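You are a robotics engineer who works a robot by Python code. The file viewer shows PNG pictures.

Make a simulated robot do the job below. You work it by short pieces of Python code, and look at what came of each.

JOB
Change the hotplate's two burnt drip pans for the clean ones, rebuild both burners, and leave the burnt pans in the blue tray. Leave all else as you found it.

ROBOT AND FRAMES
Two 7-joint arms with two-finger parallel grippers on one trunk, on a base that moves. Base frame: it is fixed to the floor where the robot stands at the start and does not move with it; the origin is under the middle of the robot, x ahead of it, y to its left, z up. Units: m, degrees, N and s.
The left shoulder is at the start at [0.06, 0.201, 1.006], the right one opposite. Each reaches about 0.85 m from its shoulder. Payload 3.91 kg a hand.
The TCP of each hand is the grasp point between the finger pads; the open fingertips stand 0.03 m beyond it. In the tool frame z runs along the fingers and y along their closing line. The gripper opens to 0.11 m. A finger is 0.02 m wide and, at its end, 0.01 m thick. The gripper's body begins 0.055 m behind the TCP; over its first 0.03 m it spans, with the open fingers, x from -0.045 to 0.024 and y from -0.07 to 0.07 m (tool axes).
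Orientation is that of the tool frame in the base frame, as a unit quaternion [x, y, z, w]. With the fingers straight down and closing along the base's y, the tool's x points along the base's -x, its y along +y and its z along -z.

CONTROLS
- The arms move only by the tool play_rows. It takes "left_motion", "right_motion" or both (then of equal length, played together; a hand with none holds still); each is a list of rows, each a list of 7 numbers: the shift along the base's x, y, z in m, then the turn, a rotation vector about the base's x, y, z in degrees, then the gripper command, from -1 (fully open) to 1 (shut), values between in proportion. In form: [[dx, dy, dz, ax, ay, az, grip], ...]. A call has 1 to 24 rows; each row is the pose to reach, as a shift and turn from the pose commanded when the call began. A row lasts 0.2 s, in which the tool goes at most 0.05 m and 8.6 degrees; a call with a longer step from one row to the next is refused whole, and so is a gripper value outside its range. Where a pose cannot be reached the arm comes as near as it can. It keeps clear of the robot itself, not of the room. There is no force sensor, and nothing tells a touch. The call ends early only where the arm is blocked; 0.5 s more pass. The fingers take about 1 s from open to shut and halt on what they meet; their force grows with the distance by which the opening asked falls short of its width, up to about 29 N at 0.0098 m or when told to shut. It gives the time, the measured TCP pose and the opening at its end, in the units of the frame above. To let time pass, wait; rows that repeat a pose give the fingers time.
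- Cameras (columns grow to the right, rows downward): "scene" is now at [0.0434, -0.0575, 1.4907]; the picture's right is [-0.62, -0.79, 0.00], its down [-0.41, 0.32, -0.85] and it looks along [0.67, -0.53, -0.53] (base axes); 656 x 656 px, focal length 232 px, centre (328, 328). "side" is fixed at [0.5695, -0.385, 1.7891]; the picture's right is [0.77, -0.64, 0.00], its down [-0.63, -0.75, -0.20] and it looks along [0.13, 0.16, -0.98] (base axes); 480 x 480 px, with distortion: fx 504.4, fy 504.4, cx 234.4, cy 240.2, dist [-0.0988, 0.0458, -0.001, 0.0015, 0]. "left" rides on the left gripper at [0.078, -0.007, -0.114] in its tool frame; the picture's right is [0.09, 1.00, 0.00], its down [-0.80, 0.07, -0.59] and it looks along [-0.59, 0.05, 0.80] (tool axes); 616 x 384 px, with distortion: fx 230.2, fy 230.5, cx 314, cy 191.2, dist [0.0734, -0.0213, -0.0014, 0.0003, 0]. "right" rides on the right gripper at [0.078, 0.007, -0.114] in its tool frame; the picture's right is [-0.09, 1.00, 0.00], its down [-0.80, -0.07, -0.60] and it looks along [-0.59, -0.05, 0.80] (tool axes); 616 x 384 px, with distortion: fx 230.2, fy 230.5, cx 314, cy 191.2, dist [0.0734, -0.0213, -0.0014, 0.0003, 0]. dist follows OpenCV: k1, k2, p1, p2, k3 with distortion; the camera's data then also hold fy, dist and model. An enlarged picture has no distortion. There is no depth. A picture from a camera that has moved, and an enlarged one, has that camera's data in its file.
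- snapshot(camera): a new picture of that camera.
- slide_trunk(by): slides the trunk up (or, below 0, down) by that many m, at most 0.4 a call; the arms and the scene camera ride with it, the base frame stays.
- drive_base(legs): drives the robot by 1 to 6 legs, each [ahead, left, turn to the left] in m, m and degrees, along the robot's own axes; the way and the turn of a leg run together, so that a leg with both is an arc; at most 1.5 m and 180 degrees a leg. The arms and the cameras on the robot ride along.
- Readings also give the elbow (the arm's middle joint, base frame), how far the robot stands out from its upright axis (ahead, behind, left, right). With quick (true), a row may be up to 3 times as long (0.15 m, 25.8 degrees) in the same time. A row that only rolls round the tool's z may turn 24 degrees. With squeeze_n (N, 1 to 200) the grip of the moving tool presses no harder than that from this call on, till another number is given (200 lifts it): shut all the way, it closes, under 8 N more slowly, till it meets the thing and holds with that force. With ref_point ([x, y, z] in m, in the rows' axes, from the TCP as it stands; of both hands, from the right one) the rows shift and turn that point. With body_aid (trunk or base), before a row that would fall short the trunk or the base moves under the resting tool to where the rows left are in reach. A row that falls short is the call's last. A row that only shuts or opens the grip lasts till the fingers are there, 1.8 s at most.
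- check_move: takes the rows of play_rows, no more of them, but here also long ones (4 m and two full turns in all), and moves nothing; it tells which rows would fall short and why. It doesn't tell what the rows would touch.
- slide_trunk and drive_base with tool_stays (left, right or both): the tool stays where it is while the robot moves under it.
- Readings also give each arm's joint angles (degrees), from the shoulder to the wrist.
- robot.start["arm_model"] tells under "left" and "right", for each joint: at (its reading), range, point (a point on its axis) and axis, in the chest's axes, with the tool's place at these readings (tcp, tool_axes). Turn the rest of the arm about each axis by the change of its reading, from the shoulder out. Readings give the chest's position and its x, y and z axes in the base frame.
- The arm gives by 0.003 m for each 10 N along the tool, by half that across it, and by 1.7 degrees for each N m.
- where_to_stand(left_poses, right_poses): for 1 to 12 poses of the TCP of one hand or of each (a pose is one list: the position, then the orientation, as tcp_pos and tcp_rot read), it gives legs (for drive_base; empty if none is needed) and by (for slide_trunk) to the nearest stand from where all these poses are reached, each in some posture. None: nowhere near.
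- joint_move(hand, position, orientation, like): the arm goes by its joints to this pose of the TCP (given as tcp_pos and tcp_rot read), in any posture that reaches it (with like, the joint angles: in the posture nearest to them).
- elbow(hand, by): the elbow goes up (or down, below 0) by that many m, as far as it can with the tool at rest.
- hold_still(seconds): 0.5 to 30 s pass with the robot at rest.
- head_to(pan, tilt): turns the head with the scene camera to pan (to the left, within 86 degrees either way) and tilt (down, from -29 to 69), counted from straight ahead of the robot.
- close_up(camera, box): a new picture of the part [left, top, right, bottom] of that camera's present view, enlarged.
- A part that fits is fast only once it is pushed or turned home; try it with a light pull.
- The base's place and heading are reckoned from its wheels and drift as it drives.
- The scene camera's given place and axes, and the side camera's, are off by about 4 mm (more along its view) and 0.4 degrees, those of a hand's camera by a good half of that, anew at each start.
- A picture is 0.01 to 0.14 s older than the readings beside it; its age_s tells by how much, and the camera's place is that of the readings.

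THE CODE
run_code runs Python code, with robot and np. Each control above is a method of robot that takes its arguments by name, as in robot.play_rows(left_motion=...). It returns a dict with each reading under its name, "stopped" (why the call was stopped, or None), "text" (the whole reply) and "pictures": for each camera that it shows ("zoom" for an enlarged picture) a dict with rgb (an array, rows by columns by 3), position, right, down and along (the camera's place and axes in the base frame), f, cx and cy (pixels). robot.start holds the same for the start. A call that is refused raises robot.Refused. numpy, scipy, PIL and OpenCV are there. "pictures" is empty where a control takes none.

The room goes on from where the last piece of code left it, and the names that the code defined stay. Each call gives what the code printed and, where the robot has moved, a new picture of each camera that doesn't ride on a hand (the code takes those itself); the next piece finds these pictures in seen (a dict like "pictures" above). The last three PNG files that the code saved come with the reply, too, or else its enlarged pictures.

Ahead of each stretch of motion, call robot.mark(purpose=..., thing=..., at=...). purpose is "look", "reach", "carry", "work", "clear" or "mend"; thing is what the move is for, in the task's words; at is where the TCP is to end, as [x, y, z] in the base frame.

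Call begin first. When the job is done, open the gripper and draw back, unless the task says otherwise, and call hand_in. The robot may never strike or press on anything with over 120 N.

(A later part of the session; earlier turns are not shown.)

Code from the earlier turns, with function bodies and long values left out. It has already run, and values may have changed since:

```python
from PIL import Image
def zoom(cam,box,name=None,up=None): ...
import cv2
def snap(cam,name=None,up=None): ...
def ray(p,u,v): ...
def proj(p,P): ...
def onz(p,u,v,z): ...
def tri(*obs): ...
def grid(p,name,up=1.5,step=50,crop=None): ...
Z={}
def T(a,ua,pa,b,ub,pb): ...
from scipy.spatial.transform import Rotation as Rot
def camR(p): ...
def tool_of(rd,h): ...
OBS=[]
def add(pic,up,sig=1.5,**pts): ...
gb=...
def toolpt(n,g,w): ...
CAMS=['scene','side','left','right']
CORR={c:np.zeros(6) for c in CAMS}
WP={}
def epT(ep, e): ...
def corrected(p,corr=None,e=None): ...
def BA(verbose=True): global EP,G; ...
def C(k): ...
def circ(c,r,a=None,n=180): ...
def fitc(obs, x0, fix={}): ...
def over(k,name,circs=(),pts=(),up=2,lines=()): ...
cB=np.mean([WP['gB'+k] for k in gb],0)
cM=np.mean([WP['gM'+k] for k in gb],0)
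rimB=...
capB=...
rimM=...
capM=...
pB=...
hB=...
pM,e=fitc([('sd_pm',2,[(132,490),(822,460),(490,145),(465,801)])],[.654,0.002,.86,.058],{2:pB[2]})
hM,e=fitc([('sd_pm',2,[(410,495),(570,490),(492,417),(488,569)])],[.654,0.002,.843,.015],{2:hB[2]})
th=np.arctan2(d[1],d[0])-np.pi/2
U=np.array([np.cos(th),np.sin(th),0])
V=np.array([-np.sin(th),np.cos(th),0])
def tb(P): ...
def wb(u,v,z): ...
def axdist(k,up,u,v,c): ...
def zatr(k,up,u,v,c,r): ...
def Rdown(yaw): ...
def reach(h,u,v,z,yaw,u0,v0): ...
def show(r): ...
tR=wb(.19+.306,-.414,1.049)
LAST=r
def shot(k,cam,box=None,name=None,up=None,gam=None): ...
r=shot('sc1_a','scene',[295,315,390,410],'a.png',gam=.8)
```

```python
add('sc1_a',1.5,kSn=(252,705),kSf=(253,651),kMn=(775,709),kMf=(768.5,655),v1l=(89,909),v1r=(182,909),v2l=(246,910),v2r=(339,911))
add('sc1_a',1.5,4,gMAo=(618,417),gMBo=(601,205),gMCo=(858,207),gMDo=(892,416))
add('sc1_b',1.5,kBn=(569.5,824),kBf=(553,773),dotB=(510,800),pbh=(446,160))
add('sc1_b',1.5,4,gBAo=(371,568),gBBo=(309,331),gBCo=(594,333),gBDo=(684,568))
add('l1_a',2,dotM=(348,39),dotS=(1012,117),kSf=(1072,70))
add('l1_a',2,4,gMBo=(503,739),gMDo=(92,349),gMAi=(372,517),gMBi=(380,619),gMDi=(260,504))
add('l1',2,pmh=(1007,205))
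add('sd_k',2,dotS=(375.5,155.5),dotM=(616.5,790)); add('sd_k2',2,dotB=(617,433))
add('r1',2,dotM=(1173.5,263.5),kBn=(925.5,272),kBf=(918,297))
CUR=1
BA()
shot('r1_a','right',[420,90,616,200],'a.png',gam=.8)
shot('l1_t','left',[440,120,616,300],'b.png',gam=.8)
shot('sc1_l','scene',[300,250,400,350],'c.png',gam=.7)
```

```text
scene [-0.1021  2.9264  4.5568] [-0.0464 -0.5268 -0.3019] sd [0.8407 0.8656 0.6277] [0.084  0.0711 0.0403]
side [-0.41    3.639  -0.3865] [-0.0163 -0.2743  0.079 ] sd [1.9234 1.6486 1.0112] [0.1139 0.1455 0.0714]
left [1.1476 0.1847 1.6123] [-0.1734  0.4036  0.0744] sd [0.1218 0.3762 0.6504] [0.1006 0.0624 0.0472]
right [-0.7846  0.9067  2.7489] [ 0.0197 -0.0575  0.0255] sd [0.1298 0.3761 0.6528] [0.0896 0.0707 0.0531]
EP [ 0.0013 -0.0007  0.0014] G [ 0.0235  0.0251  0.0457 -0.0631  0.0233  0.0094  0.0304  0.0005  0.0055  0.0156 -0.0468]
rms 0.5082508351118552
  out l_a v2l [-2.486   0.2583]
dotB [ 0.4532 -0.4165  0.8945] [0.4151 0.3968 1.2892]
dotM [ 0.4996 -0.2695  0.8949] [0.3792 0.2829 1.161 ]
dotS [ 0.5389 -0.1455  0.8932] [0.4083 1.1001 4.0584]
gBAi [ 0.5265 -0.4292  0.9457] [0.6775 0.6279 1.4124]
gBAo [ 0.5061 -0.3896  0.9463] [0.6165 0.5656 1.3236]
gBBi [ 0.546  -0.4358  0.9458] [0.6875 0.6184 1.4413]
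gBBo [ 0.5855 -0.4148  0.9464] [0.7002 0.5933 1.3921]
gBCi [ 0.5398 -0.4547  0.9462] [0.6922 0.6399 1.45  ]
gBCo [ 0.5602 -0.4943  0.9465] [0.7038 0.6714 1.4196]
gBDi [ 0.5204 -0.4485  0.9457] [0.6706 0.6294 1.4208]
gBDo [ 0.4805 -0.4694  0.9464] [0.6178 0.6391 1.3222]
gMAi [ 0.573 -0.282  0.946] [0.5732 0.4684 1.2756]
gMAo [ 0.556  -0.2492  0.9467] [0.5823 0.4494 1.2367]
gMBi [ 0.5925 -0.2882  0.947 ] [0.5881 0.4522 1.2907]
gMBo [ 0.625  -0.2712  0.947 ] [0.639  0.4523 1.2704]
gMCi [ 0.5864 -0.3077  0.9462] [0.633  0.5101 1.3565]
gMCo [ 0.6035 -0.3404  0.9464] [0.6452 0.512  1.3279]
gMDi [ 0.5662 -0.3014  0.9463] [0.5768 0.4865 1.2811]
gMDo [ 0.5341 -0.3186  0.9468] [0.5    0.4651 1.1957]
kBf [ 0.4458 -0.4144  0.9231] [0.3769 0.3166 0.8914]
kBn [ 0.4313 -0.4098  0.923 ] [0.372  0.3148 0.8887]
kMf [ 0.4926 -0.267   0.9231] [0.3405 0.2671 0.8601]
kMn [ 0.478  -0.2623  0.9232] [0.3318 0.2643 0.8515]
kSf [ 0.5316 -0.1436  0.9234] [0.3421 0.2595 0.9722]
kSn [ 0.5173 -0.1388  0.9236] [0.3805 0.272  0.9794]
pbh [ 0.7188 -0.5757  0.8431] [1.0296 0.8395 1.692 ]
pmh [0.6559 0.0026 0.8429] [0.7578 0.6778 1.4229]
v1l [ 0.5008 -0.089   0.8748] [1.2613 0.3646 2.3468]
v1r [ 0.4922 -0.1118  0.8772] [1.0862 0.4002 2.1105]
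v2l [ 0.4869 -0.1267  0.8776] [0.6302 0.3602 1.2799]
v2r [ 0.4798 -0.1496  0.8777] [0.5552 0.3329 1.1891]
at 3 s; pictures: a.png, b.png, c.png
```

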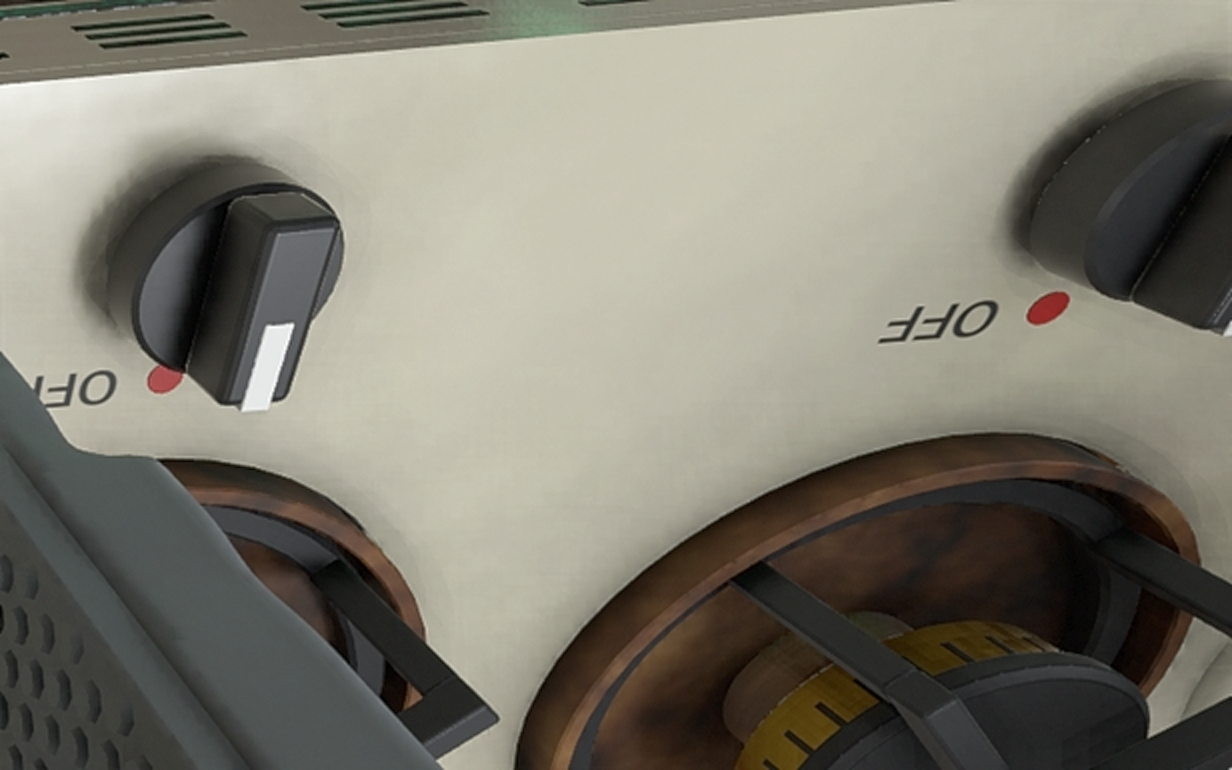

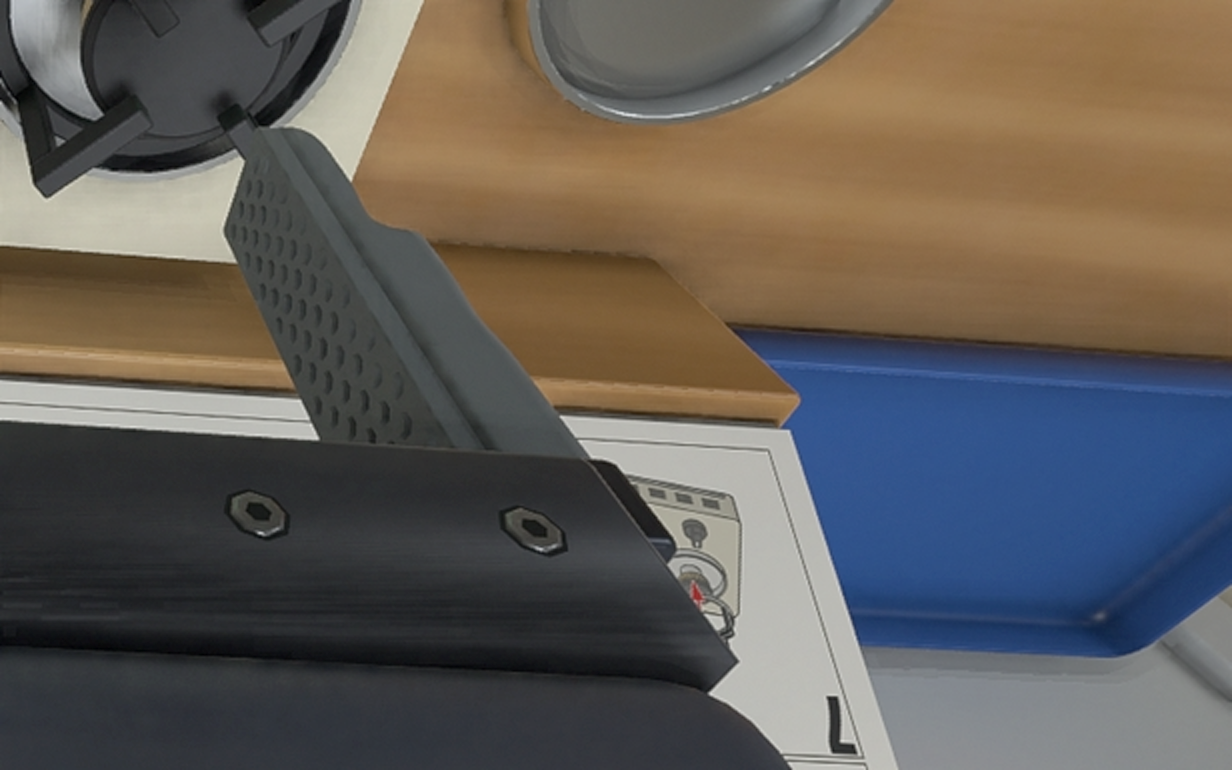

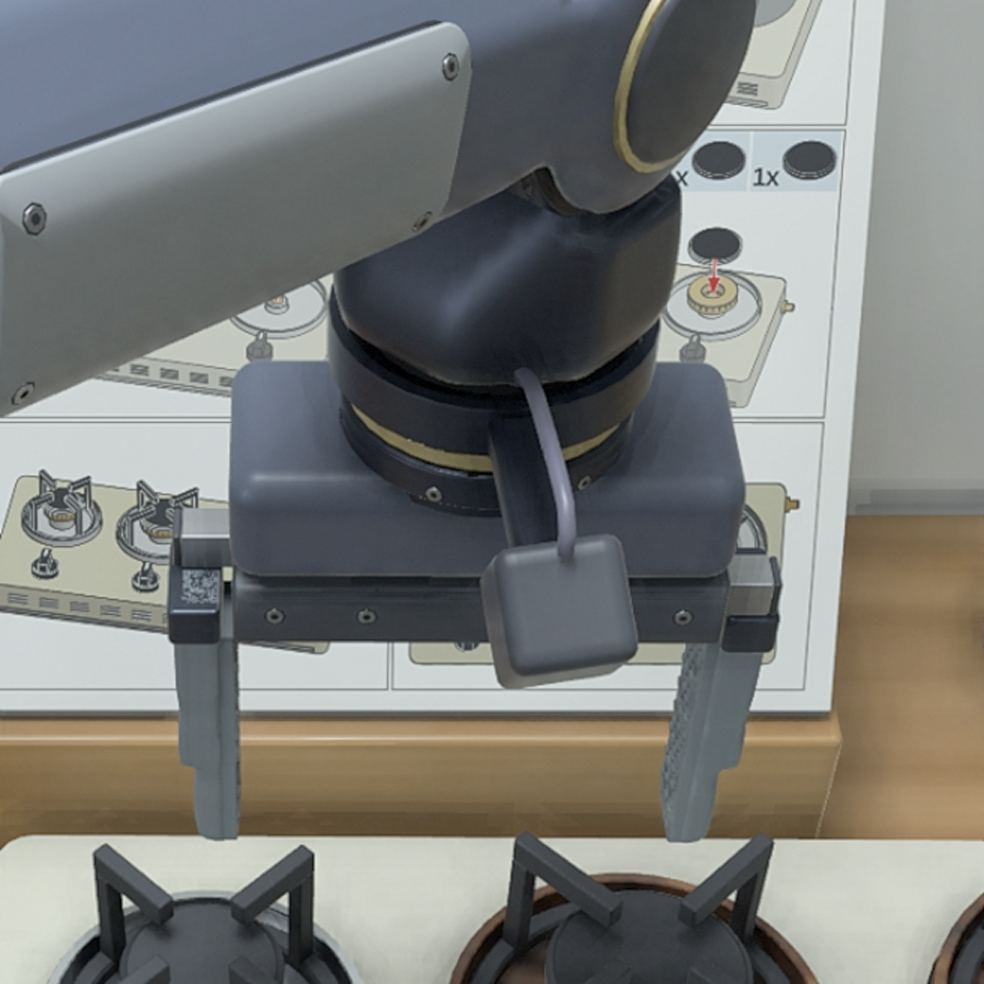

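```python
OBS[:]=[o for o in OBS if o[0]!='r1']
add('r1_a',2,dotM=(1048,308),dotB=(164.5,379),kBn=(280,324),kBf=(254,410),kMf=(1226,334))
OBS[:]=[o for o in OBS if not(o[0]=='r1_a' and o[1]=='kMf')]
add('sc1_l',1.5,L_sD=(274,617),L_sC=(366,617),L_sA=(683,618))
add('sc1_l',1.5,3,L_fPa=(237,838),L_fNa=(669,841))
BA(False)
def geom():
    global cB,cM,rimB,rimM,capB,capM,pB,pM,hB,hM,th,U,V
    cB=np.mean([WP['gB'+k] for k in gb],0); cM=np.mean([WP['gM'+k] for k in gb],0)
    rimB,e=fitc([('sd_big',2,[(92,490),(900,490),(495,71),(500,912),(212,190),(785,200),(210,785),(790,778)]),('sc_big',1.5,[(136,490),(861,480),(500,731),(300,262),(700,271)])],[*cB[:2],.91,.068])
    capB,e=fitc([('sd_big',2,[(273,500),(724,500),(498,267),(500,738)]),('sc_big',1.5,[(299,355),(500,222),(497,493),(693,345)])],[*cB[:2],.935,.036])
    rimM,e=fitc([('sd_mid',2,[(85,480),(873,480),(480,83),(480,873)]),('sc_mid',1.5,[(161,530),(843,470),(470,739),(700,272),(320,307)])],[*cM[:2],.91,.058])
    capM,e=fitc([('sd_mid',2,[(259,460),(676,460),(467,248),(467,668)]),('sc_mid',1.5,[(310,385),(505,244),(470,501),(663,345)])],[*cM[:2],.935,.03])
    pB,e=fitc([('sd_pb',2,[(100,450),(855,500),(455,91),(505,865)]),('sc_pb',1.5,[(174,460),(745,460),(460,293),(460,634)])],[.717,-.576,.86,.068])
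    pM,e=fitc([('sd_pm',2,[(132,490),(822,460),(490,145),(465,801)])],[.654,0.002,.86,.058],{2:pB[2]})
    for n in 'cB cM rimB rimM capB capM pB pM'.split(): print(n,globals()[n],tb(globals()[n]))
d=WP['kSn']+WP['kSf']-WP['kBn']-WP['kBf']; th=np.arctan2(d[1],d[0])-np.pi/2; print(np.degrees(th))
U=np.array([np.cos(th),np.sin(th),0]); V=np.array([-np.sin(th),np.cos(th),0])
geom()
for g in('gB','gM'):
    a=WP[g+'Bo']-WP[g+'Do']; b=WP[g+'Ao']-WP[g+'Co']; print(g,np.degrees(np.arctan2(a[1],a[0])-th),np.degrees(np.arctan2(b[1],b[0])-th),np.linalg.norm(a),np.linalg.norm(b))
for z in(.85,.855,.86,.865): print(z,'front rim',tb(onz(C('l1_t'),900/2,372/2,z)),tb(onz(C('sd_tray'),320/2,275/2,z)),'far corner',tb(onz(C('l1_t'),1135/2,652/2,z)),'back rim',tb(onz(C('l1_t'),900/2,648/2,z)),'left rim',tb(onz(C('l1_t'),1230/2,572/2,z)))
print('front foot',tb(onz(C('l1_t'),900/2,336/2,.84)),'stand foot',tb(onz(C('l1_t'),655/2,258/2,.84)))
shot('t','scene',[355,255,395,295],'a.png',gam=.8)
shot('t2','scene',[215,290,295,390],'b.png',gam=.8)
over('l1_a','c.png',[rimM,capM])
```

```text
-17.527575090950627
cB [ 0.5336 -0.4421  0.945 ] [ 0.6419 -0.2609  0.945 ]
cM [ 0.5799 -0.2948  0.9456] [ 0.6417 -0.1064  0.9456]
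rimB [ 0.5337 -0.4418  0.9019  0.0659] [ 0.6419 -0.2605  0.9019]
rimM [ 0.5799 -0.2948  0.9016  0.0579] [ 0.6418 -0.1065  0.9016]
capB [ 0.5336 -0.4421  0.9278  0.0357] [ 0.642  -0.2609  0.9278]
capM [ 0.5799 -0.2945  0.9278  0.0299] [ 0.6417 -0.1061  0.9278]
pB [ 0.7201 -0.5764  0.8518  0.0657] [ 0.8602 -0.3327  0.8518]
pM [0.6558 0.0035 0.8518 0.0577] [0.6243 0.2009 0.8518]
gB 45.10206662708569 134.90460372543308 0.11837449820863728 0.11805152721392141
gM 45.152191968488715 135.12152686325217 0.102570329549124 0.1028821462115172
0.85 front rim [0.7788 0.3642 0.85  ] [0.7688 0.4233 0.85  ] far corner [0.9449 0.6101 0.85  ] back rim [0.9509 0.487  0.85  ] left rim [0.8825 0.6041 0.85  ]
0.855 front rim [0.7752 0.3573 0.855 ] [0.7682 0.4199 0.855 ] far corner [0.9385 0.5991 0.855 ] back rim [0.9444 0.4781 0.855 ] left rim [0.8771 0.5932 0.855 ]
0.86 front rim [0.7715 0.3504 0.86  ] [0.7676 0.4166 0.86  ] far corner [0.932  0.5882 0.86  ] back rim [0.9379 0.4692 0.86  ] left rim [0.8717 0.5824 0.86  ]
0.865 front rim [0.7678 0.3436 0.865 ] [0.767  0.4133 0.865 ] far corner [0.9256 0.5773 0.865 ] back rim [0.9313 0.4603 0.865 ] left rim [0.8663 0.5715 0.865 ]
front foot [0.7685 0.3653 0.84  ] stand foot [0.7411 0.2478 0.84  ]
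at 3 s; pictures: a.png, b.png, c.png
```

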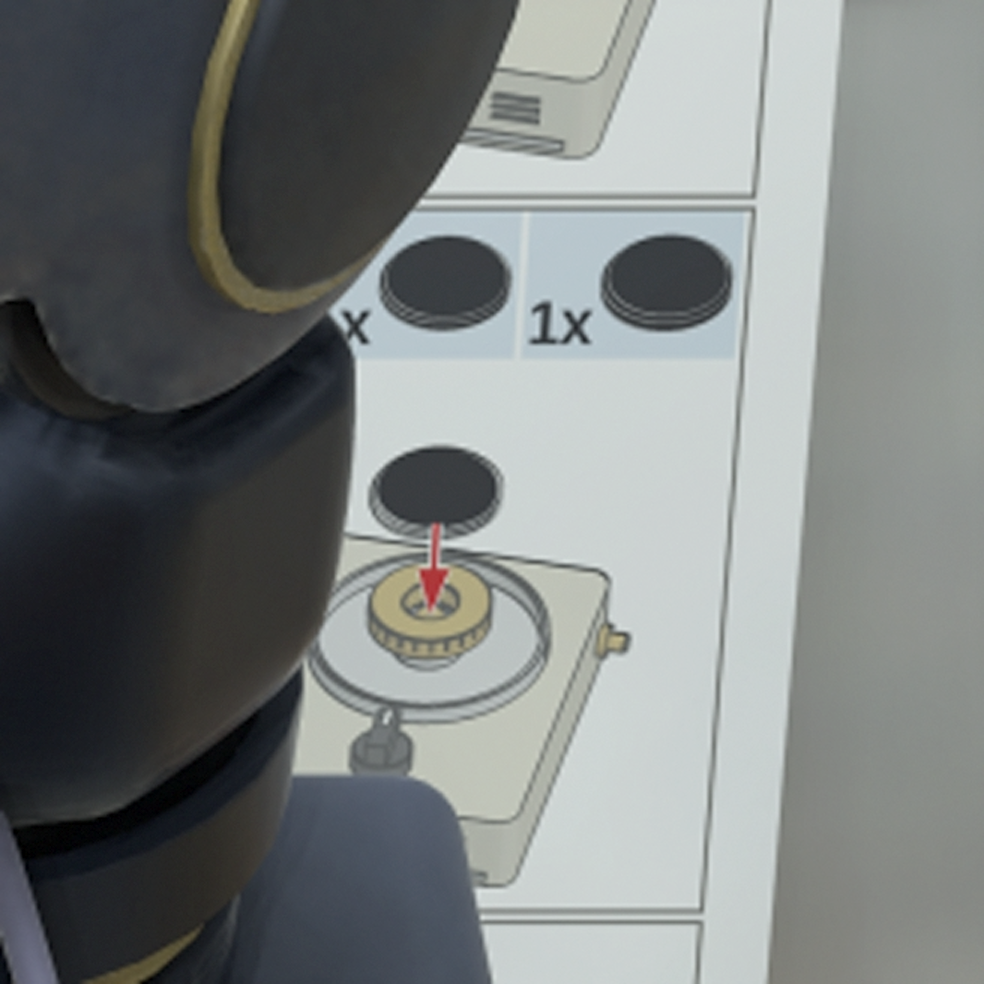

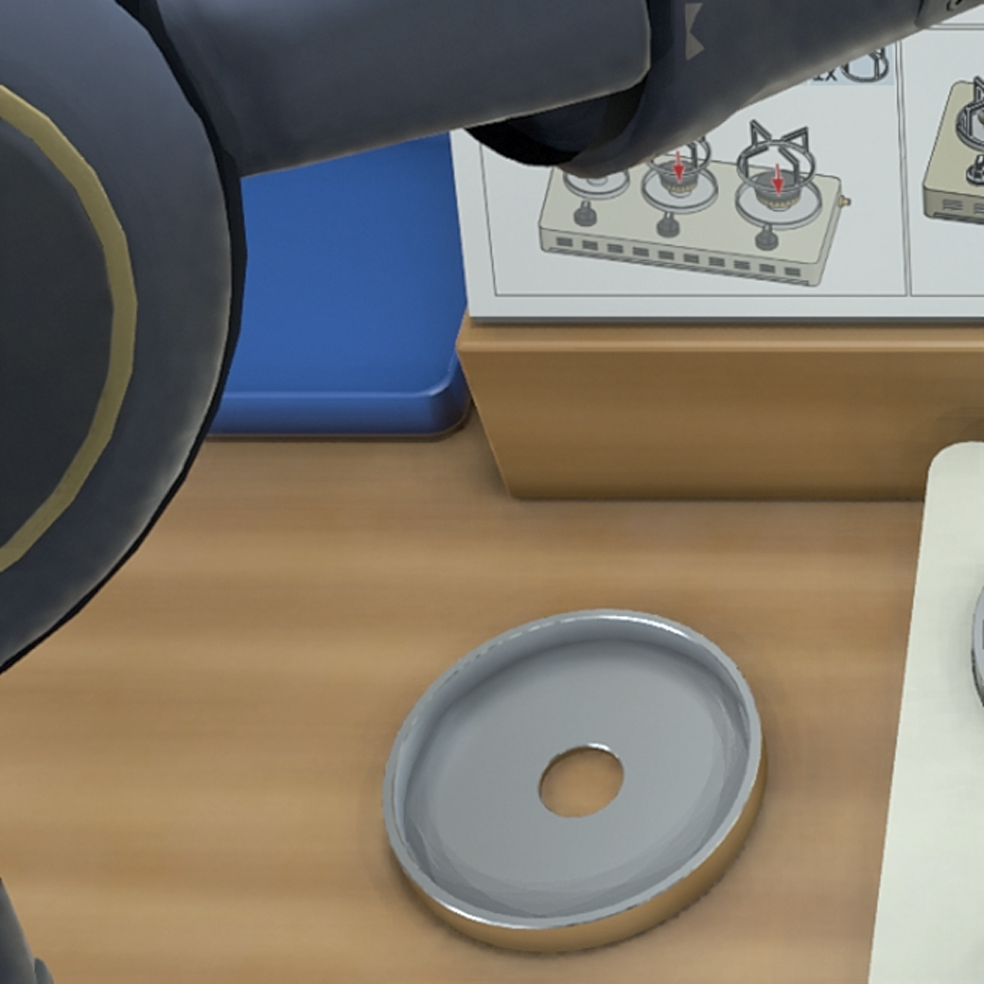

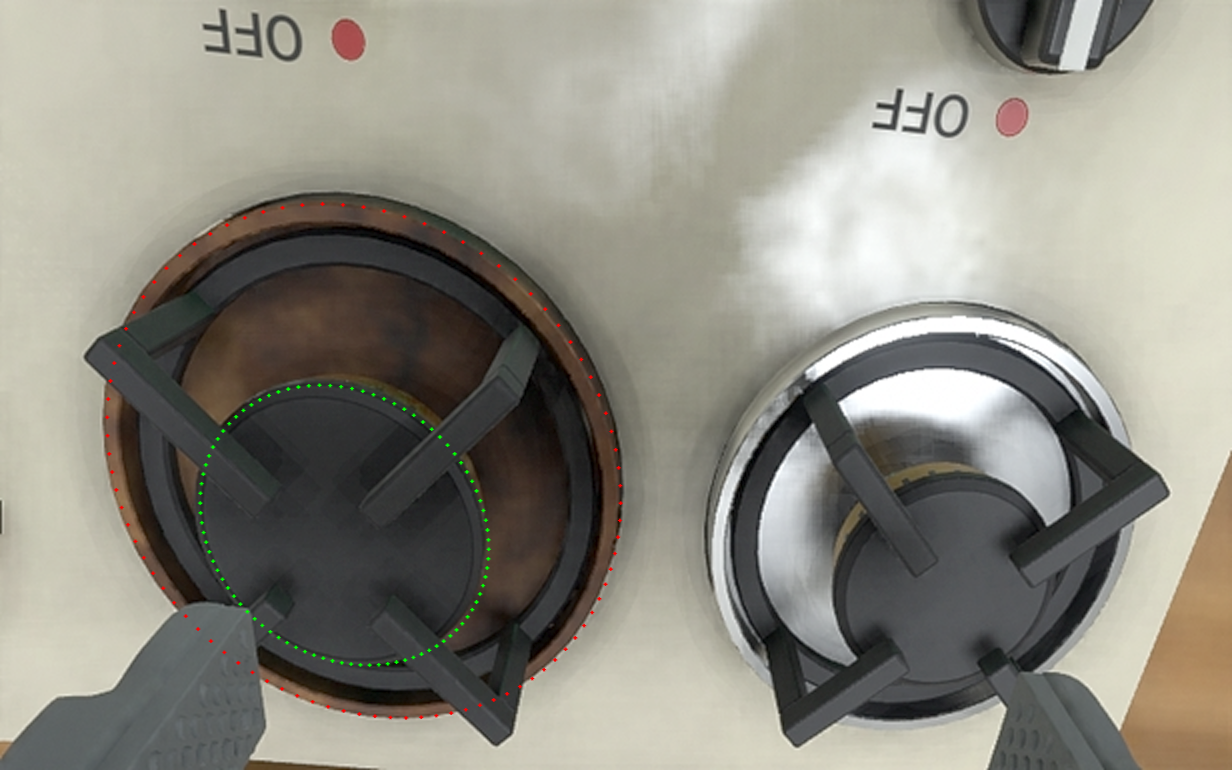

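```python
MS={'left':[],'right':[]}
for h,ks in(('left',('l_a','l1')),('right',('r_a','r1'))):
    for k in ks:
        p=Z[k]; t,R,w=p['tools'][h]; MS[h].append((R.T@(p['position']-t),R.T@camR(p))); print(h,MS[h][-1][0],MS[h][-1][1].T.ravel())
def mount(s):
    az=np.radians(5.05); tl=np.radians(36.48)
    pos=np.array([.0783*np.cos(az),s*.0783*np.sin(az),-.114]); rad=np.array([np.cos(az),s*np.sin(az),0])
    al=-np.sin(tl)*rad+np.array([0,0,np.cos(tl)]); ri=np.array([-rad[1],rad[0],0]); return pos,np.stack([ri,np.cross(al,ri),al],1)
MNT={'left':mount(-1),'right':mount(1)}
for h in MNT: print(h,MNT[h][0],MNT[h][1].T.ravel())
def tool_cam(p):
    h=p['cam']; R=camR(p)@MNT[h][1].T; return p['position']-R@MNT[h][0],R
for ep,kl,kr in((0,'l_a','r_a'),(1,'l1','r1')):
    TT={'left':(*tool_cam(Z[kl]),Z[kl]['tools']['left'][2]),'right':(*tool_cam(Z[kr]),Z[kr]['tools']['right'][2])}
    for k,p in Z.items():
        if p['ep']==ep: p['tools']=TT
BA(); geom(); over('l1_a','c.png',[rimM,capM])
```

```text
left [ 0.0773 -0.0059 -0.1135] [ 0.086   0.9963  0.002  -0.8005  0.0703 -0.5952 -0.5931  0.0496  0.8036]
left [ 0.0779 -0.0079 -0.114 ] [ 0.0891  0.996  -0.0012 -0.8004  0.0708 -0.5953 -0.5929  0.054   0.8035]
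right [ 0.0787  0.0068 -0.114 ] [-0.0882  0.9961  0.0011 -0.8012 -0.0703 -0.5942 -0.5918 -0.0533  0.8043]
right [ 0.0781  0.0065 -0.115 ] [-0.0849  0.9964  0.0003 -0.8017 -0.0681 -0.5938 -0.5916 -0.0506  0.8046]
left [ 0.078  -0.0069 -0.114 ] [ 0.088   0.9961  0.     -0.8009  0.0708 -0.5945 -0.5922  0.0523  0.8041]
right [ 0.078   0.0069 -0.114 ] [-0.088   0.9961  0.     -0.8009 -0.0708 -0.5945 -0.5922 -0.0523  0.8041]
scene [-0.8047  3.2895  3.2802] [-0.0027 -0.4465 -0.2504] sd [0.6509 0.795  0.4867] [0.075  0.0609 0.0305]
side [-0.7868  3.6273 -2.5554] [-0.0011 -0.1657  0.1848] sd [1.8471 1.5849 0.9241] [0.1088 0.1384 0.0675]
left [1.9726 0.7965 2.4552] [-0.0726  0.2673  0.0715] sd [0.1136 0.3508 0.5269] [0.0875 0.0579 0.0444]
right [-0.8115  0.3836  2.3716] [ 0.0039 -0.1487  0.0219] sd [0.1179 0.3499 0.5285] [0.0755 0.0643 0.0465]
EP [ 0.0007 -0.001   0.0018] G [ 0.0231  0.0252  0.0459 -0.0629  0.0235  0.0094  0.0304  0.0006  0.0055  0.0162 -0.0474]
rms 0.4298399069381972
  out l_a v2l [-2.2728  0.331 ]
dotB [ 0.4531 -0.4173  0.8934] [0.3707 0.309  0.8694]
dotM [ 0.4999 -0.2696  0.8938] [0.3395 0.2679 0.8402]
dotS [ 0.5395 -0.1456  0.8932] [0.389  1.0964 4.0548]
gBAi [ 0.5265 -0.4299  0.9452] [0.6474 0.6081 1.3228]
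gBAo [ 0.5061 -0.3902  0.9457] [0.5943 0.5503 1.2371]
gBBi [ 0.5461 -0.4366  0.9452] [0.6577 0.6029 1.3493]
gBBo [ 0.5856 -0.4156  0.9459] [0.6718 0.5807 1.2905]
gBCi [ 0.5398 -0.4556  0.9456] [0.6584 0.6204 1.3571]
gBCo [ 0.5602 -0.4954  0.946 ] [0.6649 0.6517 1.3151]
gBDi [ 0.5203 -0.4493  0.9451] [0.6392 0.6102 1.3305]
gBDo [ 0.4803 -0.4702  0.9459] [0.5847 0.6147 1.2281]
gMAi [ 0.5735 -0.2823  0.9452] [0.552  0.4569 1.197 ]
gMAo [ 0.5564 -0.2495  0.9461] [0.5726 0.442  1.1507]
gMBi [ 0.5931 -0.2885  0.9462] [0.5744 0.4514 1.2207]
gMBo [ 0.6256 -0.2715  0.9463] [0.6222 0.4394 1.1771]
gMCi [ 0.5868 -0.3082  0.9455] [0.6185 0.5044 1.2681]
gMCo [ 0.6039 -0.341   0.9458] [0.6236 0.5008 1.2276]
gMDi [ 0.5667 -0.3018  0.9455] [0.5462 0.4635 1.1845]
gMDo [ 0.5345 -0.319   0.9459] [0.4701 0.447  1.0892]
kBf [ 0.4456 -0.415   0.9224] [0.3295 0.2595 0.7286]
kBn [ 0.431  -0.4104  0.9224] [0.3221 0.2558 0.7237]
kMf [ 0.4928 -0.2673  0.9225] [0.3168 0.2465 0.7283]
kMn [ 0.4781 -0.2625  0.9226] [0.3084 0.2439 0.7248]
kSf [ 0.5322 -0.1435  0.9225] [0.3215 0.2452 0.8506]
kSn [ 0.5177 -0.1387  0.9227] [0.3679 0.2605 0.87  ]
pbh [ 0.7193 -0.5774  0.8423] [0.95   0.8026 1.4812]
pmh [0.6572 0.0029 0.8416] [0.7335 0.6577 1.3416]
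v1l [ 0.5006 -0.0888  0.8747] [1.2361 0.3525 2.2847]
v1r [ 0.4921 -0.1116  0.8771] [1.0814 0.3915 2.076 ]
v2l [ 0.4871 -0.1266  0.8768] [0.6137 0.34   1.1837]
v2r [ 0.4799 -0.1496  0.8769] [0.5427 0.3209 1.0991]
cB [ 0.5331 -0.4429  0.9456] [ 0.6417 -0.2617  0.9456]
cM [ 0.5801 -0.2952  0.9458] [ 0.642  -0.1068  0.9458]
rimB [ 0.5332 -0.4425  0.9025  0.0661] [ 0.6417 -0.2614  0.9025]
rimM [ 0.58   -0.2954  0.9021  0.0581] [ 0.6421 -0.107   0.9021]
capB [ 0.5332 -0.4428  0.9284  0.0358] [ 0.6418 -0.2617  0.9284]
capM [ 0.58   -0.295   0.9282  0.03  ] [ 0.6419 -0.1066  0.9282]
pB [ 0.7196 -0.5777  0.8531  0.0658] [ 0.8602 -0.3342  0.8531]
pM [0.6569 0.0029 0.8531 0.0577] [0.6256 0.2006 0.8531]
at 3 s; pictures: c.png
```

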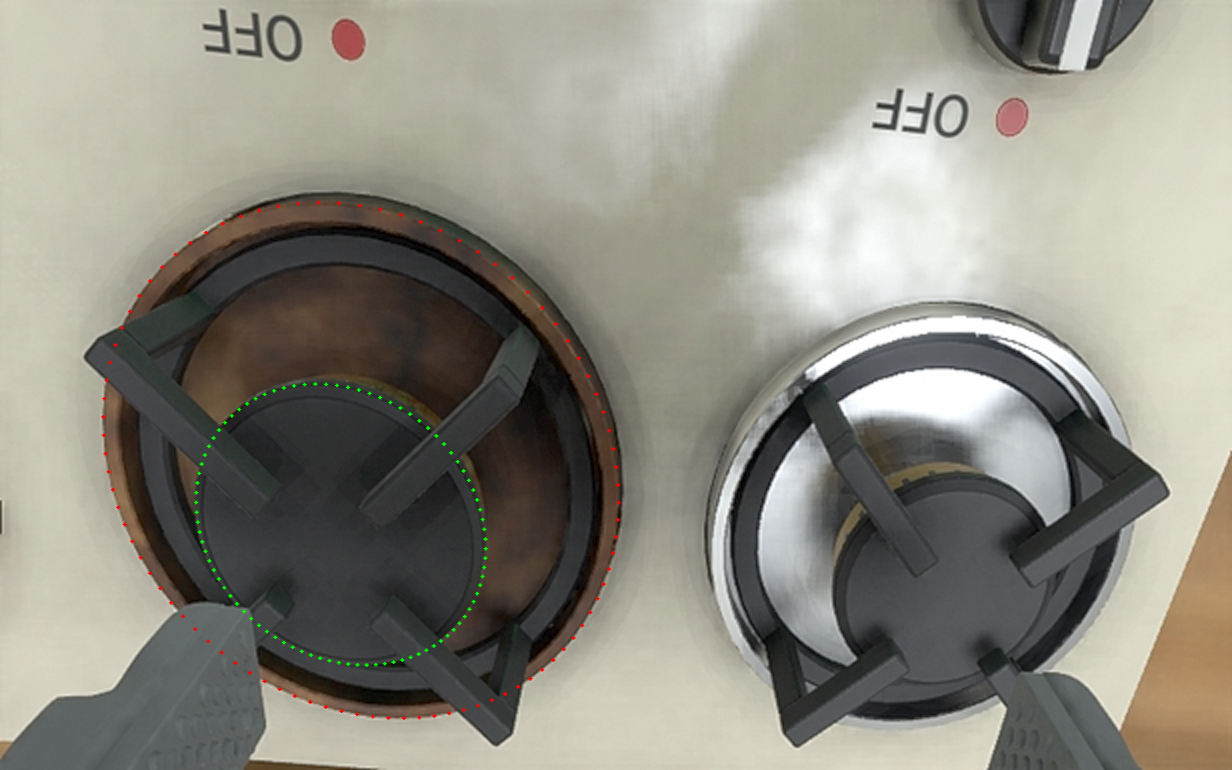

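```python
from scipy.spatial.transform import Slerp
def g_of(w): return float(np.clip(1-2*w/.11,-1,1))
CMD={h:[*tool_cam(Z[k]),-1.] for h,k in(('left','l1'),('right','r1'))}
def plan(h,wps,vmax=.045,acc=.014,vend=0):
    # wps: dicts p, R(optional), g(optional), r(corner radius), v(speed cap on the leg up to it, m per row)
    P=[CMD[h][0]]; Rs=[CMD[h][1]]; gs=[CMD[h][2]]
    for w in wps: P.append(np.array(w['p'],float)); Rs.append(w.get('R',Rs[-1])); gs.append(w.get('g',gs[-1]))
    n=len(wps); L=[max(np.linalg.norm(P[i+1]-P[i]),1e-6) for i in range(n)]; S=np.r_[0,np.cumsum(L)]
    s=np.linspace(0,S[-1],1500); X=np.stack([np.interp(s,S,[p[k] for p in P]) for k in range(3)],1)
    for i in range(1,n):
        r=wps[i-1].get('r',.03); a=min(r,L[i-1]*(.95 if i==1 else .5)); b=min(wps[i-1].get('r2',r),L[i]*(.95 if i==n-1 else .5))
        if a<=0 or b<=0: continue
        A=P[i]-(P[i]-P[i-1])*a/L[i-1]; B=P[i]+(P[i+1]-P[i])*b/L[i]; m=(s>S[i]-a)&(s<S[i]+b); t=((s[m]-(S[i]-a))/(a+b))[:,None]
        X[m]=(1-t)**2*A+2*t*(1-t)*P[i]+t*t*B
    RR=Slerp(S,Rot.from_matrix(np.array(Rs)))(np.clip(s,0,S[-1])); gg=np.interp(s,S,gs)
    dl=np.linalg.norm(np.diff(X,axis=0),axis=1); da=np.degrees((RR[1:]*RR[:-1].inv()).magnitude())
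    e=np.maximum(np.maximum(dl,da*.05/8.6),1e-9); leg=np.clip(np.searchsorted(S,s,side='left')-1,0,n-1)
    v=np.array([min(vmax,wps[i].get('v',vmax)) for i in leg]); v[0]=v[-1]=.002
    for i in range(1,len(v)): v[i]=min(v[i],np.sqrt(v[i-1]**2+2*acc*e[i-1]))
    for i in range(len(v)-2,-1,-1): v[i]=min(v[i],np.sqrt(v[i+1]**2+2*acc*e[i]))
    T=np.r_[0,np.cumsum(e/((v[1:]+v[:-1])/2))]; N=max(1,int(np.ceil(T[-1]-.05))); out=[]
    for t in np.linspace(0,T[-1],N+1)[1:]:
        f=np.interp(t,T,np.arange(len(s))); i=min(int(f),len(s)-2); a=f-i
        out.append((X[i]*(1-a)+X[i+1]*a,RR[int(round(f))].as_matrix(),float(gg[i]*(1-a)+gg[i+1]*a)))
    out[-1]=(P[-1],Rs[-1],gs[-1]); return out
def rows_of(h,poses):
    p0,R0_,_=CMD[h]; return [[*map(float,p-p0),*map(float,np.degrees(Rot.from_matrix(R@R0_.T).as_rotvec())),float(g)] for p,R,g in poses]
TOOL={}
def status(h):
    shot('now_'+h,h); p=Z['now_'+h]; t,R=tool_cam(p); TOOL[h]=(t,R)
    print(h,'t',LAST['time'],'tb',tb(t),'err mm(u,v,z)',(tb(t)-tb(CMD[h][0]))*1000,'rot err',np.degrees(Rot.from_matrix(R@CMD[h][1].T).as_rotvec()).round(2),'read-cam',((np.array(LAST[h+'_tcp_pos'])-t)*1000).round(1),'w',LAST[h+'_grip_width'],'q',LAST[h+'_joint angles'],'chest z',LAST['chest position'][2])
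def play(sq=None,check=True,**hp):
    global LAST
    n=max(len(v) for v in hp.values()); hp={h:list(v)+[v[-1]]*(n-len(v)) for h,v in hp.items()}
    if check:
        idx=np.unique(np.linspace(0,n-1,min(n,24)).round().astype(int))
        c=robot.check_move(**{h+'_motion':rows_of(h,[v[i] for i in idx]) for h,v in hp.items()})
        if 'every row is in reach' not in c['text']: print('NOT PLAYED',c['text']); raise RuntimeError('reach')
    for a in range(0,n,24):
        kw={h+'_motion':rows_of(h,v[a:a+24]) for h,v in hp.items()}
        if sq: kw['squeeze_n']=sq
        LAST=robot.play_rows(**kw)
        for h,v in hp.items(): CMD[h]=list(v[a:a+24][-1])
        if LAST['stopped']: print('STOPPED',LAST['text']); raise RuntimeError('stopped')
    print('rows',n)
    for h in hp: status(h)
def mk(purpose,thing,p): robot.mark(purpose=purpose,thing=thing,at=[round(float(x),4) for x in p])
def W(p,**k): return dict(p=np.array(p,float),**k)
def up(z): return np.array([0,0,z])
def grip(h,w): return [(CMD[h][0],CMD[h][1],g_of(w))]
RL=Rdown(45); RR_=Rdown(-45)
dB=(U+V)/np.sqrt(2); dC=(U-V)/np.sqrt(2)
gM=np.array([*cM[:2],.9655])+.028*dB
mk('reach','middle burner grate',gM)
play(left=plan('left',[W(gM+up(.03),R=RL,g=g_of(.032))]))
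shot('l2','left',[170,0,460,215],'a.png',gam=.65)
```

```text
rows 9
left t 6.3 tb [ 0.6623 -0.0867  0.9948] err mm(u,v,z) [ 0.4669  0.3252 -0.6908] rot err [-0.05  0.13 -0.12] read-cam [-0.3  1.6  1. ] w 0.0321 q [-47.0, 48.9, -14.6, 68.5, -5.2, 75.7, 82.8] chest z 1.0045
at 6 s; pictures: scene, side, a.png
```

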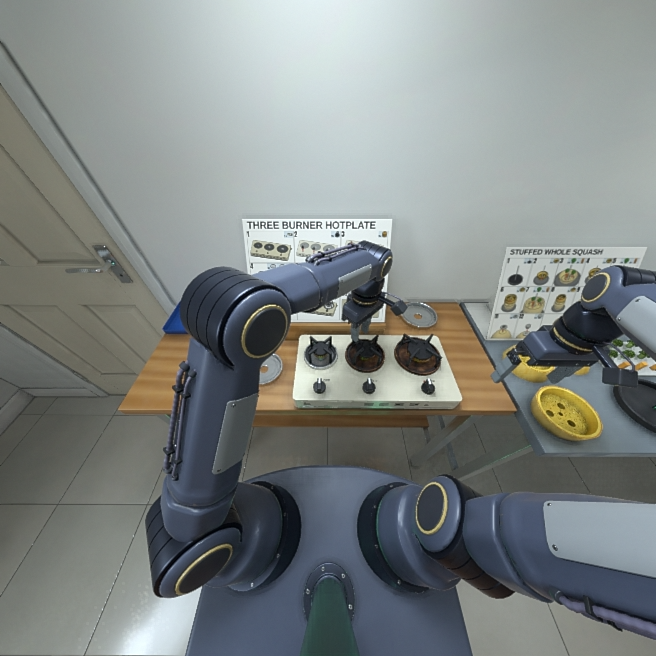

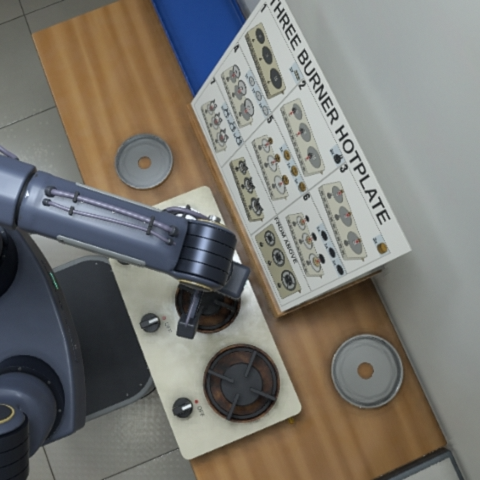

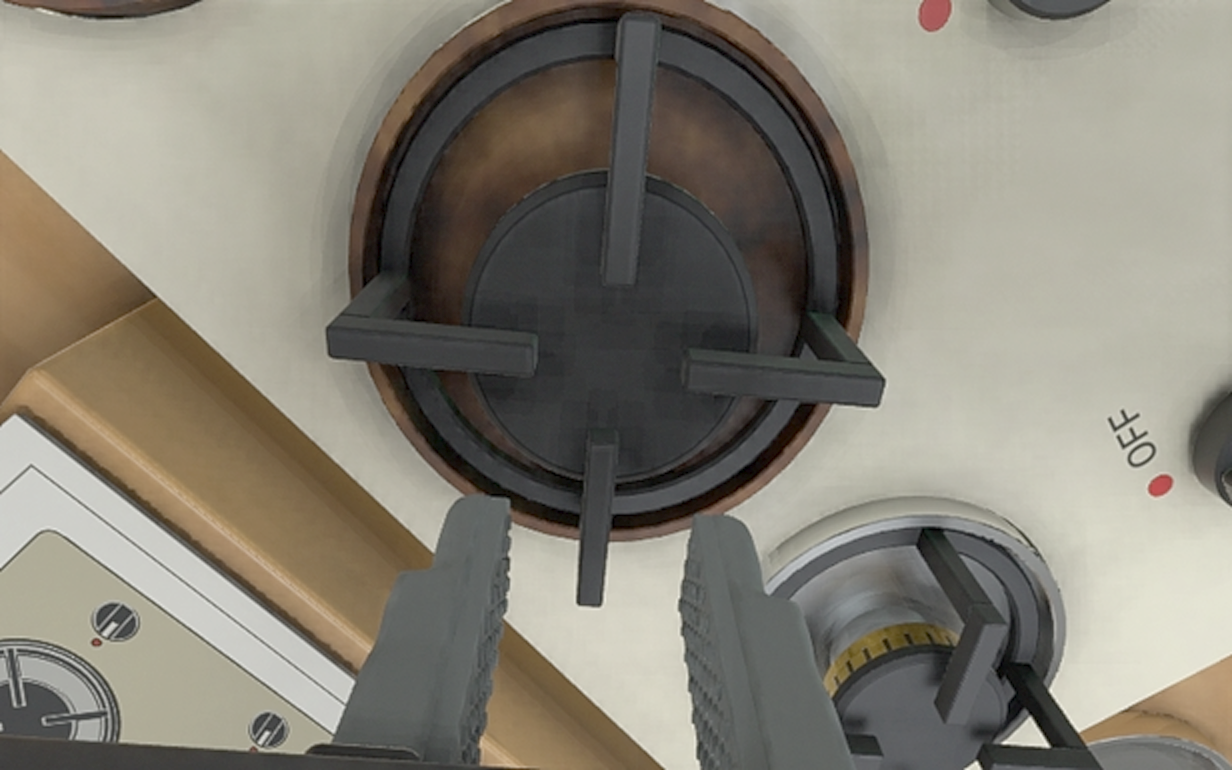

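```python
add('l2',2,dotM=(935,13),dotS=(1160,485))
add('l2',2,3,gMDi=(619,284),gMBi=(602,445),gMBo=(589,605),gMCo=(329,345),gMCi=(532,362),gMAi=(690,377),gMAo=(882,393))
BA(False); geom(); print({c:(CORR[c][:3]*1000,np.degrees(CORR[c][3:])) for c in CAMS}); print(WP['dotM'],WP['dotS'],WP['dotB'])
over('l2','c.png',[rimM,capM],pts=[WP['gM'+k] for k in gb]+[WP['dotM'],WP['dotS']])
```

```text
cB [ 0.5333 -0.4429  0.9453] [ 0.642  -0.2618  0.9453]
cM [ 0.5803 -0.2952  0.9455] [ 0.6423 -0.1068  0.9455]
rimB [ 0.5335 -0.4426  0.9021  0.0661] [ 0.6421 -0.2614  0.9021]
rimM [ 0.5803 -0.2954  0.9017  0.0581] [ 0.6423 -0.1069  0.9017]
capB [ 0.5334 -0.4429  0.928   0.0358] [ 0.6421 -0.2617  0.928 ]
capM [ 0.5803 -0.295   0.9278  0.03  ] [ 0.6422 -0.1065  0.9278]
pB [ 0.7202 -0.578   0.8524  0.0659] [ 0.8609 -0.3343  0.8524]
pM [0.6574 0.0032 0.8524 0.0578] [0.6259 0.2011 0.8524]
{'scene': (array([-0.617 ,  3.2159,  3.3685]), array([-0.0119, -0.4692, -0.2494])), 'side': (array([-1.6547,  4.0527, -2.9781]), array([ 0.0439, -0.091 ,  0.1594])), 'left': (array([1.8941, 0.7822, 2.5319]), array([-0.0886,  0.3142,  0.0676])), 'right': (array([-0.7437,  0.3882,  2.46  ]), array([ 0.0008, -0.1873,  0.0236]))}
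[ 0.5002 -0.2696  0.8933] [ 0.5398 -0.1451  0.8912] [ 0.4533 -0.4174  0.893 ]
at 6 s; pictures: c.png
```

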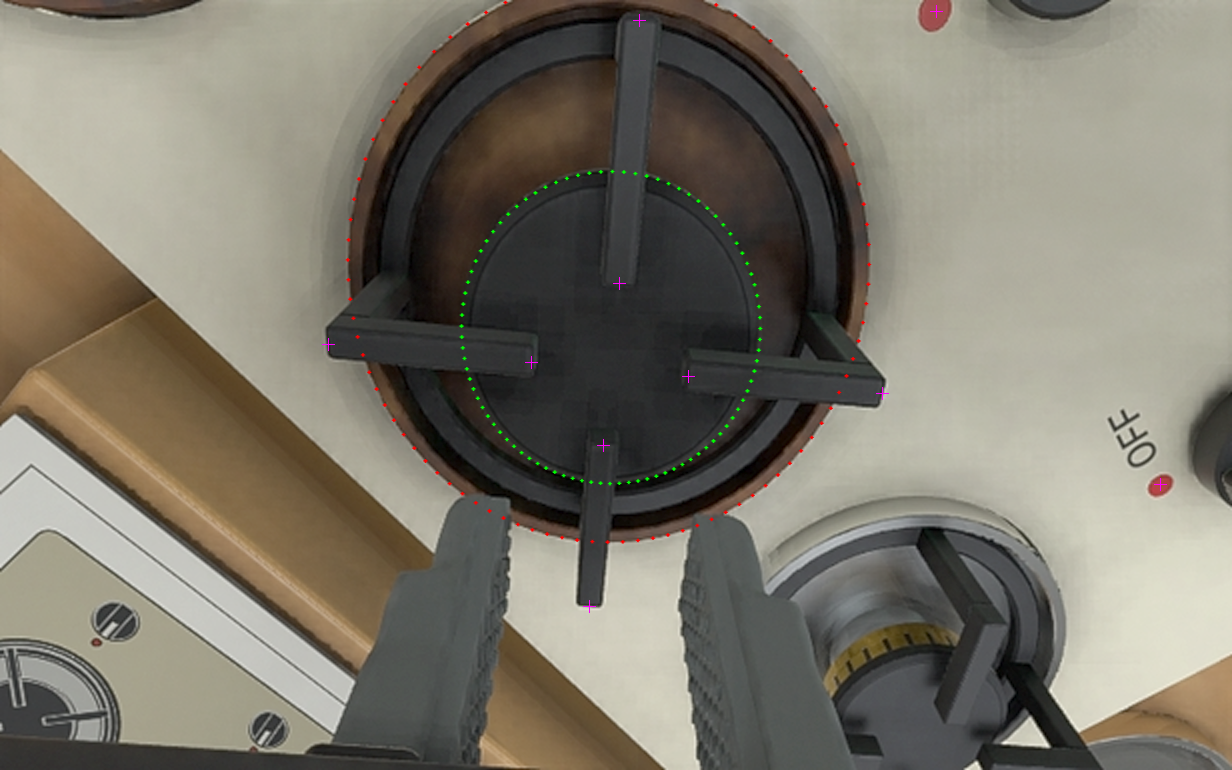

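```python
gM=np.array([*cM[:2],.9655])+.028*dB
play(left=plan('left',[W(gM,v=.015)])+[(gM,RL,1.)])
shot('gM_held0','left',[170,0,460,215],'a.png',gam=.65); gM_tool=TOOL['left']
```

```text
rows 4
left t 8.3 tb [ 0.6621 -0.085   0.9652] err mm(u,v,z) [ 0.0253  1.9505 -0.3437] rot err [ 0.14 -0.22 -0.11] read-cam [-2.  -1.6  0. ] w 0.0056 q [-46.7, 50.2, -14.8, 72.1, -5.4, 70.6, 83.2] chest z 1.0045
at 8 s; pictures: scene, side, a.png
```

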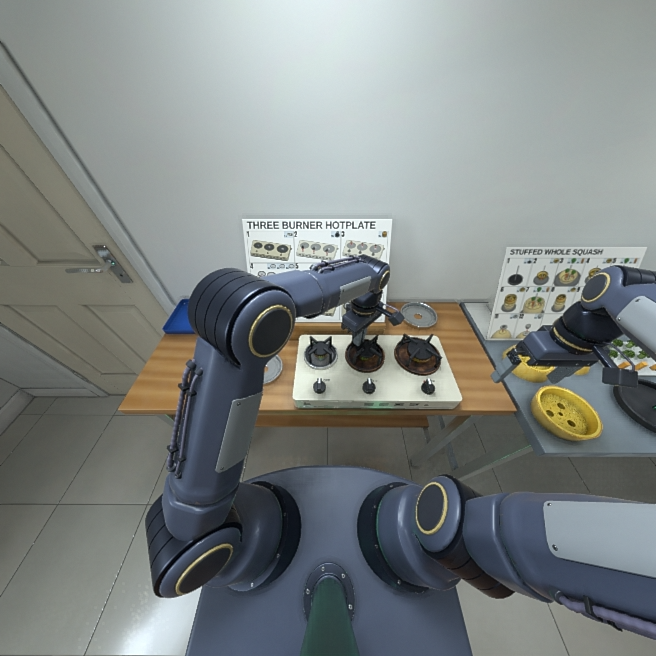

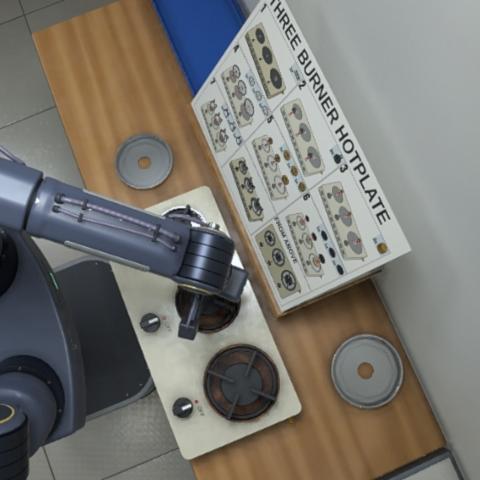

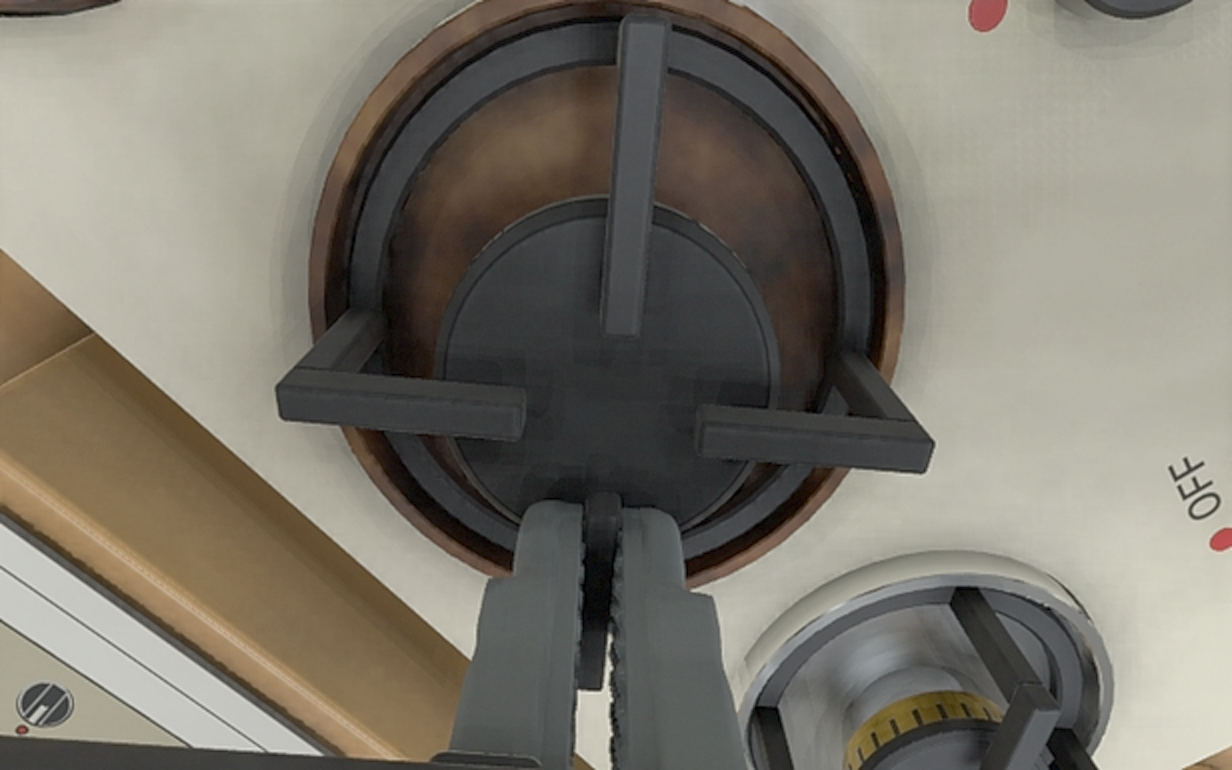

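```python
over('gM_held0','c.png',[rimM,capM],pts=[WP['gM'+k] for k in gb]+[WP['dotM'],WP['dotS']])
print(tb(np.array(LAST['left_tcp_pos'])),LAST['left_tcp_rot'],Rot.from_matrix(RL).as_quat())
for i in range(3):
    shot('x','left'); print(Z['x']['position'],Z['x']['along'],Z['x']['age_s'])
print(Z['gM_held0']['position'])
```

```text
[ 0.6606 -0.0872  0.9652] [-0.236, 0.972, 0.001, 0.002] [-0.2375  0.9714  0.      0.    ]
[ 0.5392 -0.3227  1.0788] [ 0.505   0.3206 -0.8014] 0.1
[ 0.5392 -0.3227  1.0788] [ 0.505   0.3206 -0.8014] 0.1
[ 0.5392 -0.3227  1.0788] [ 0.505   0.3206 -0.8014] 0.1
[ 0.5392 -0.3227  1.0788]
at 8 s; pictures: c.png
```

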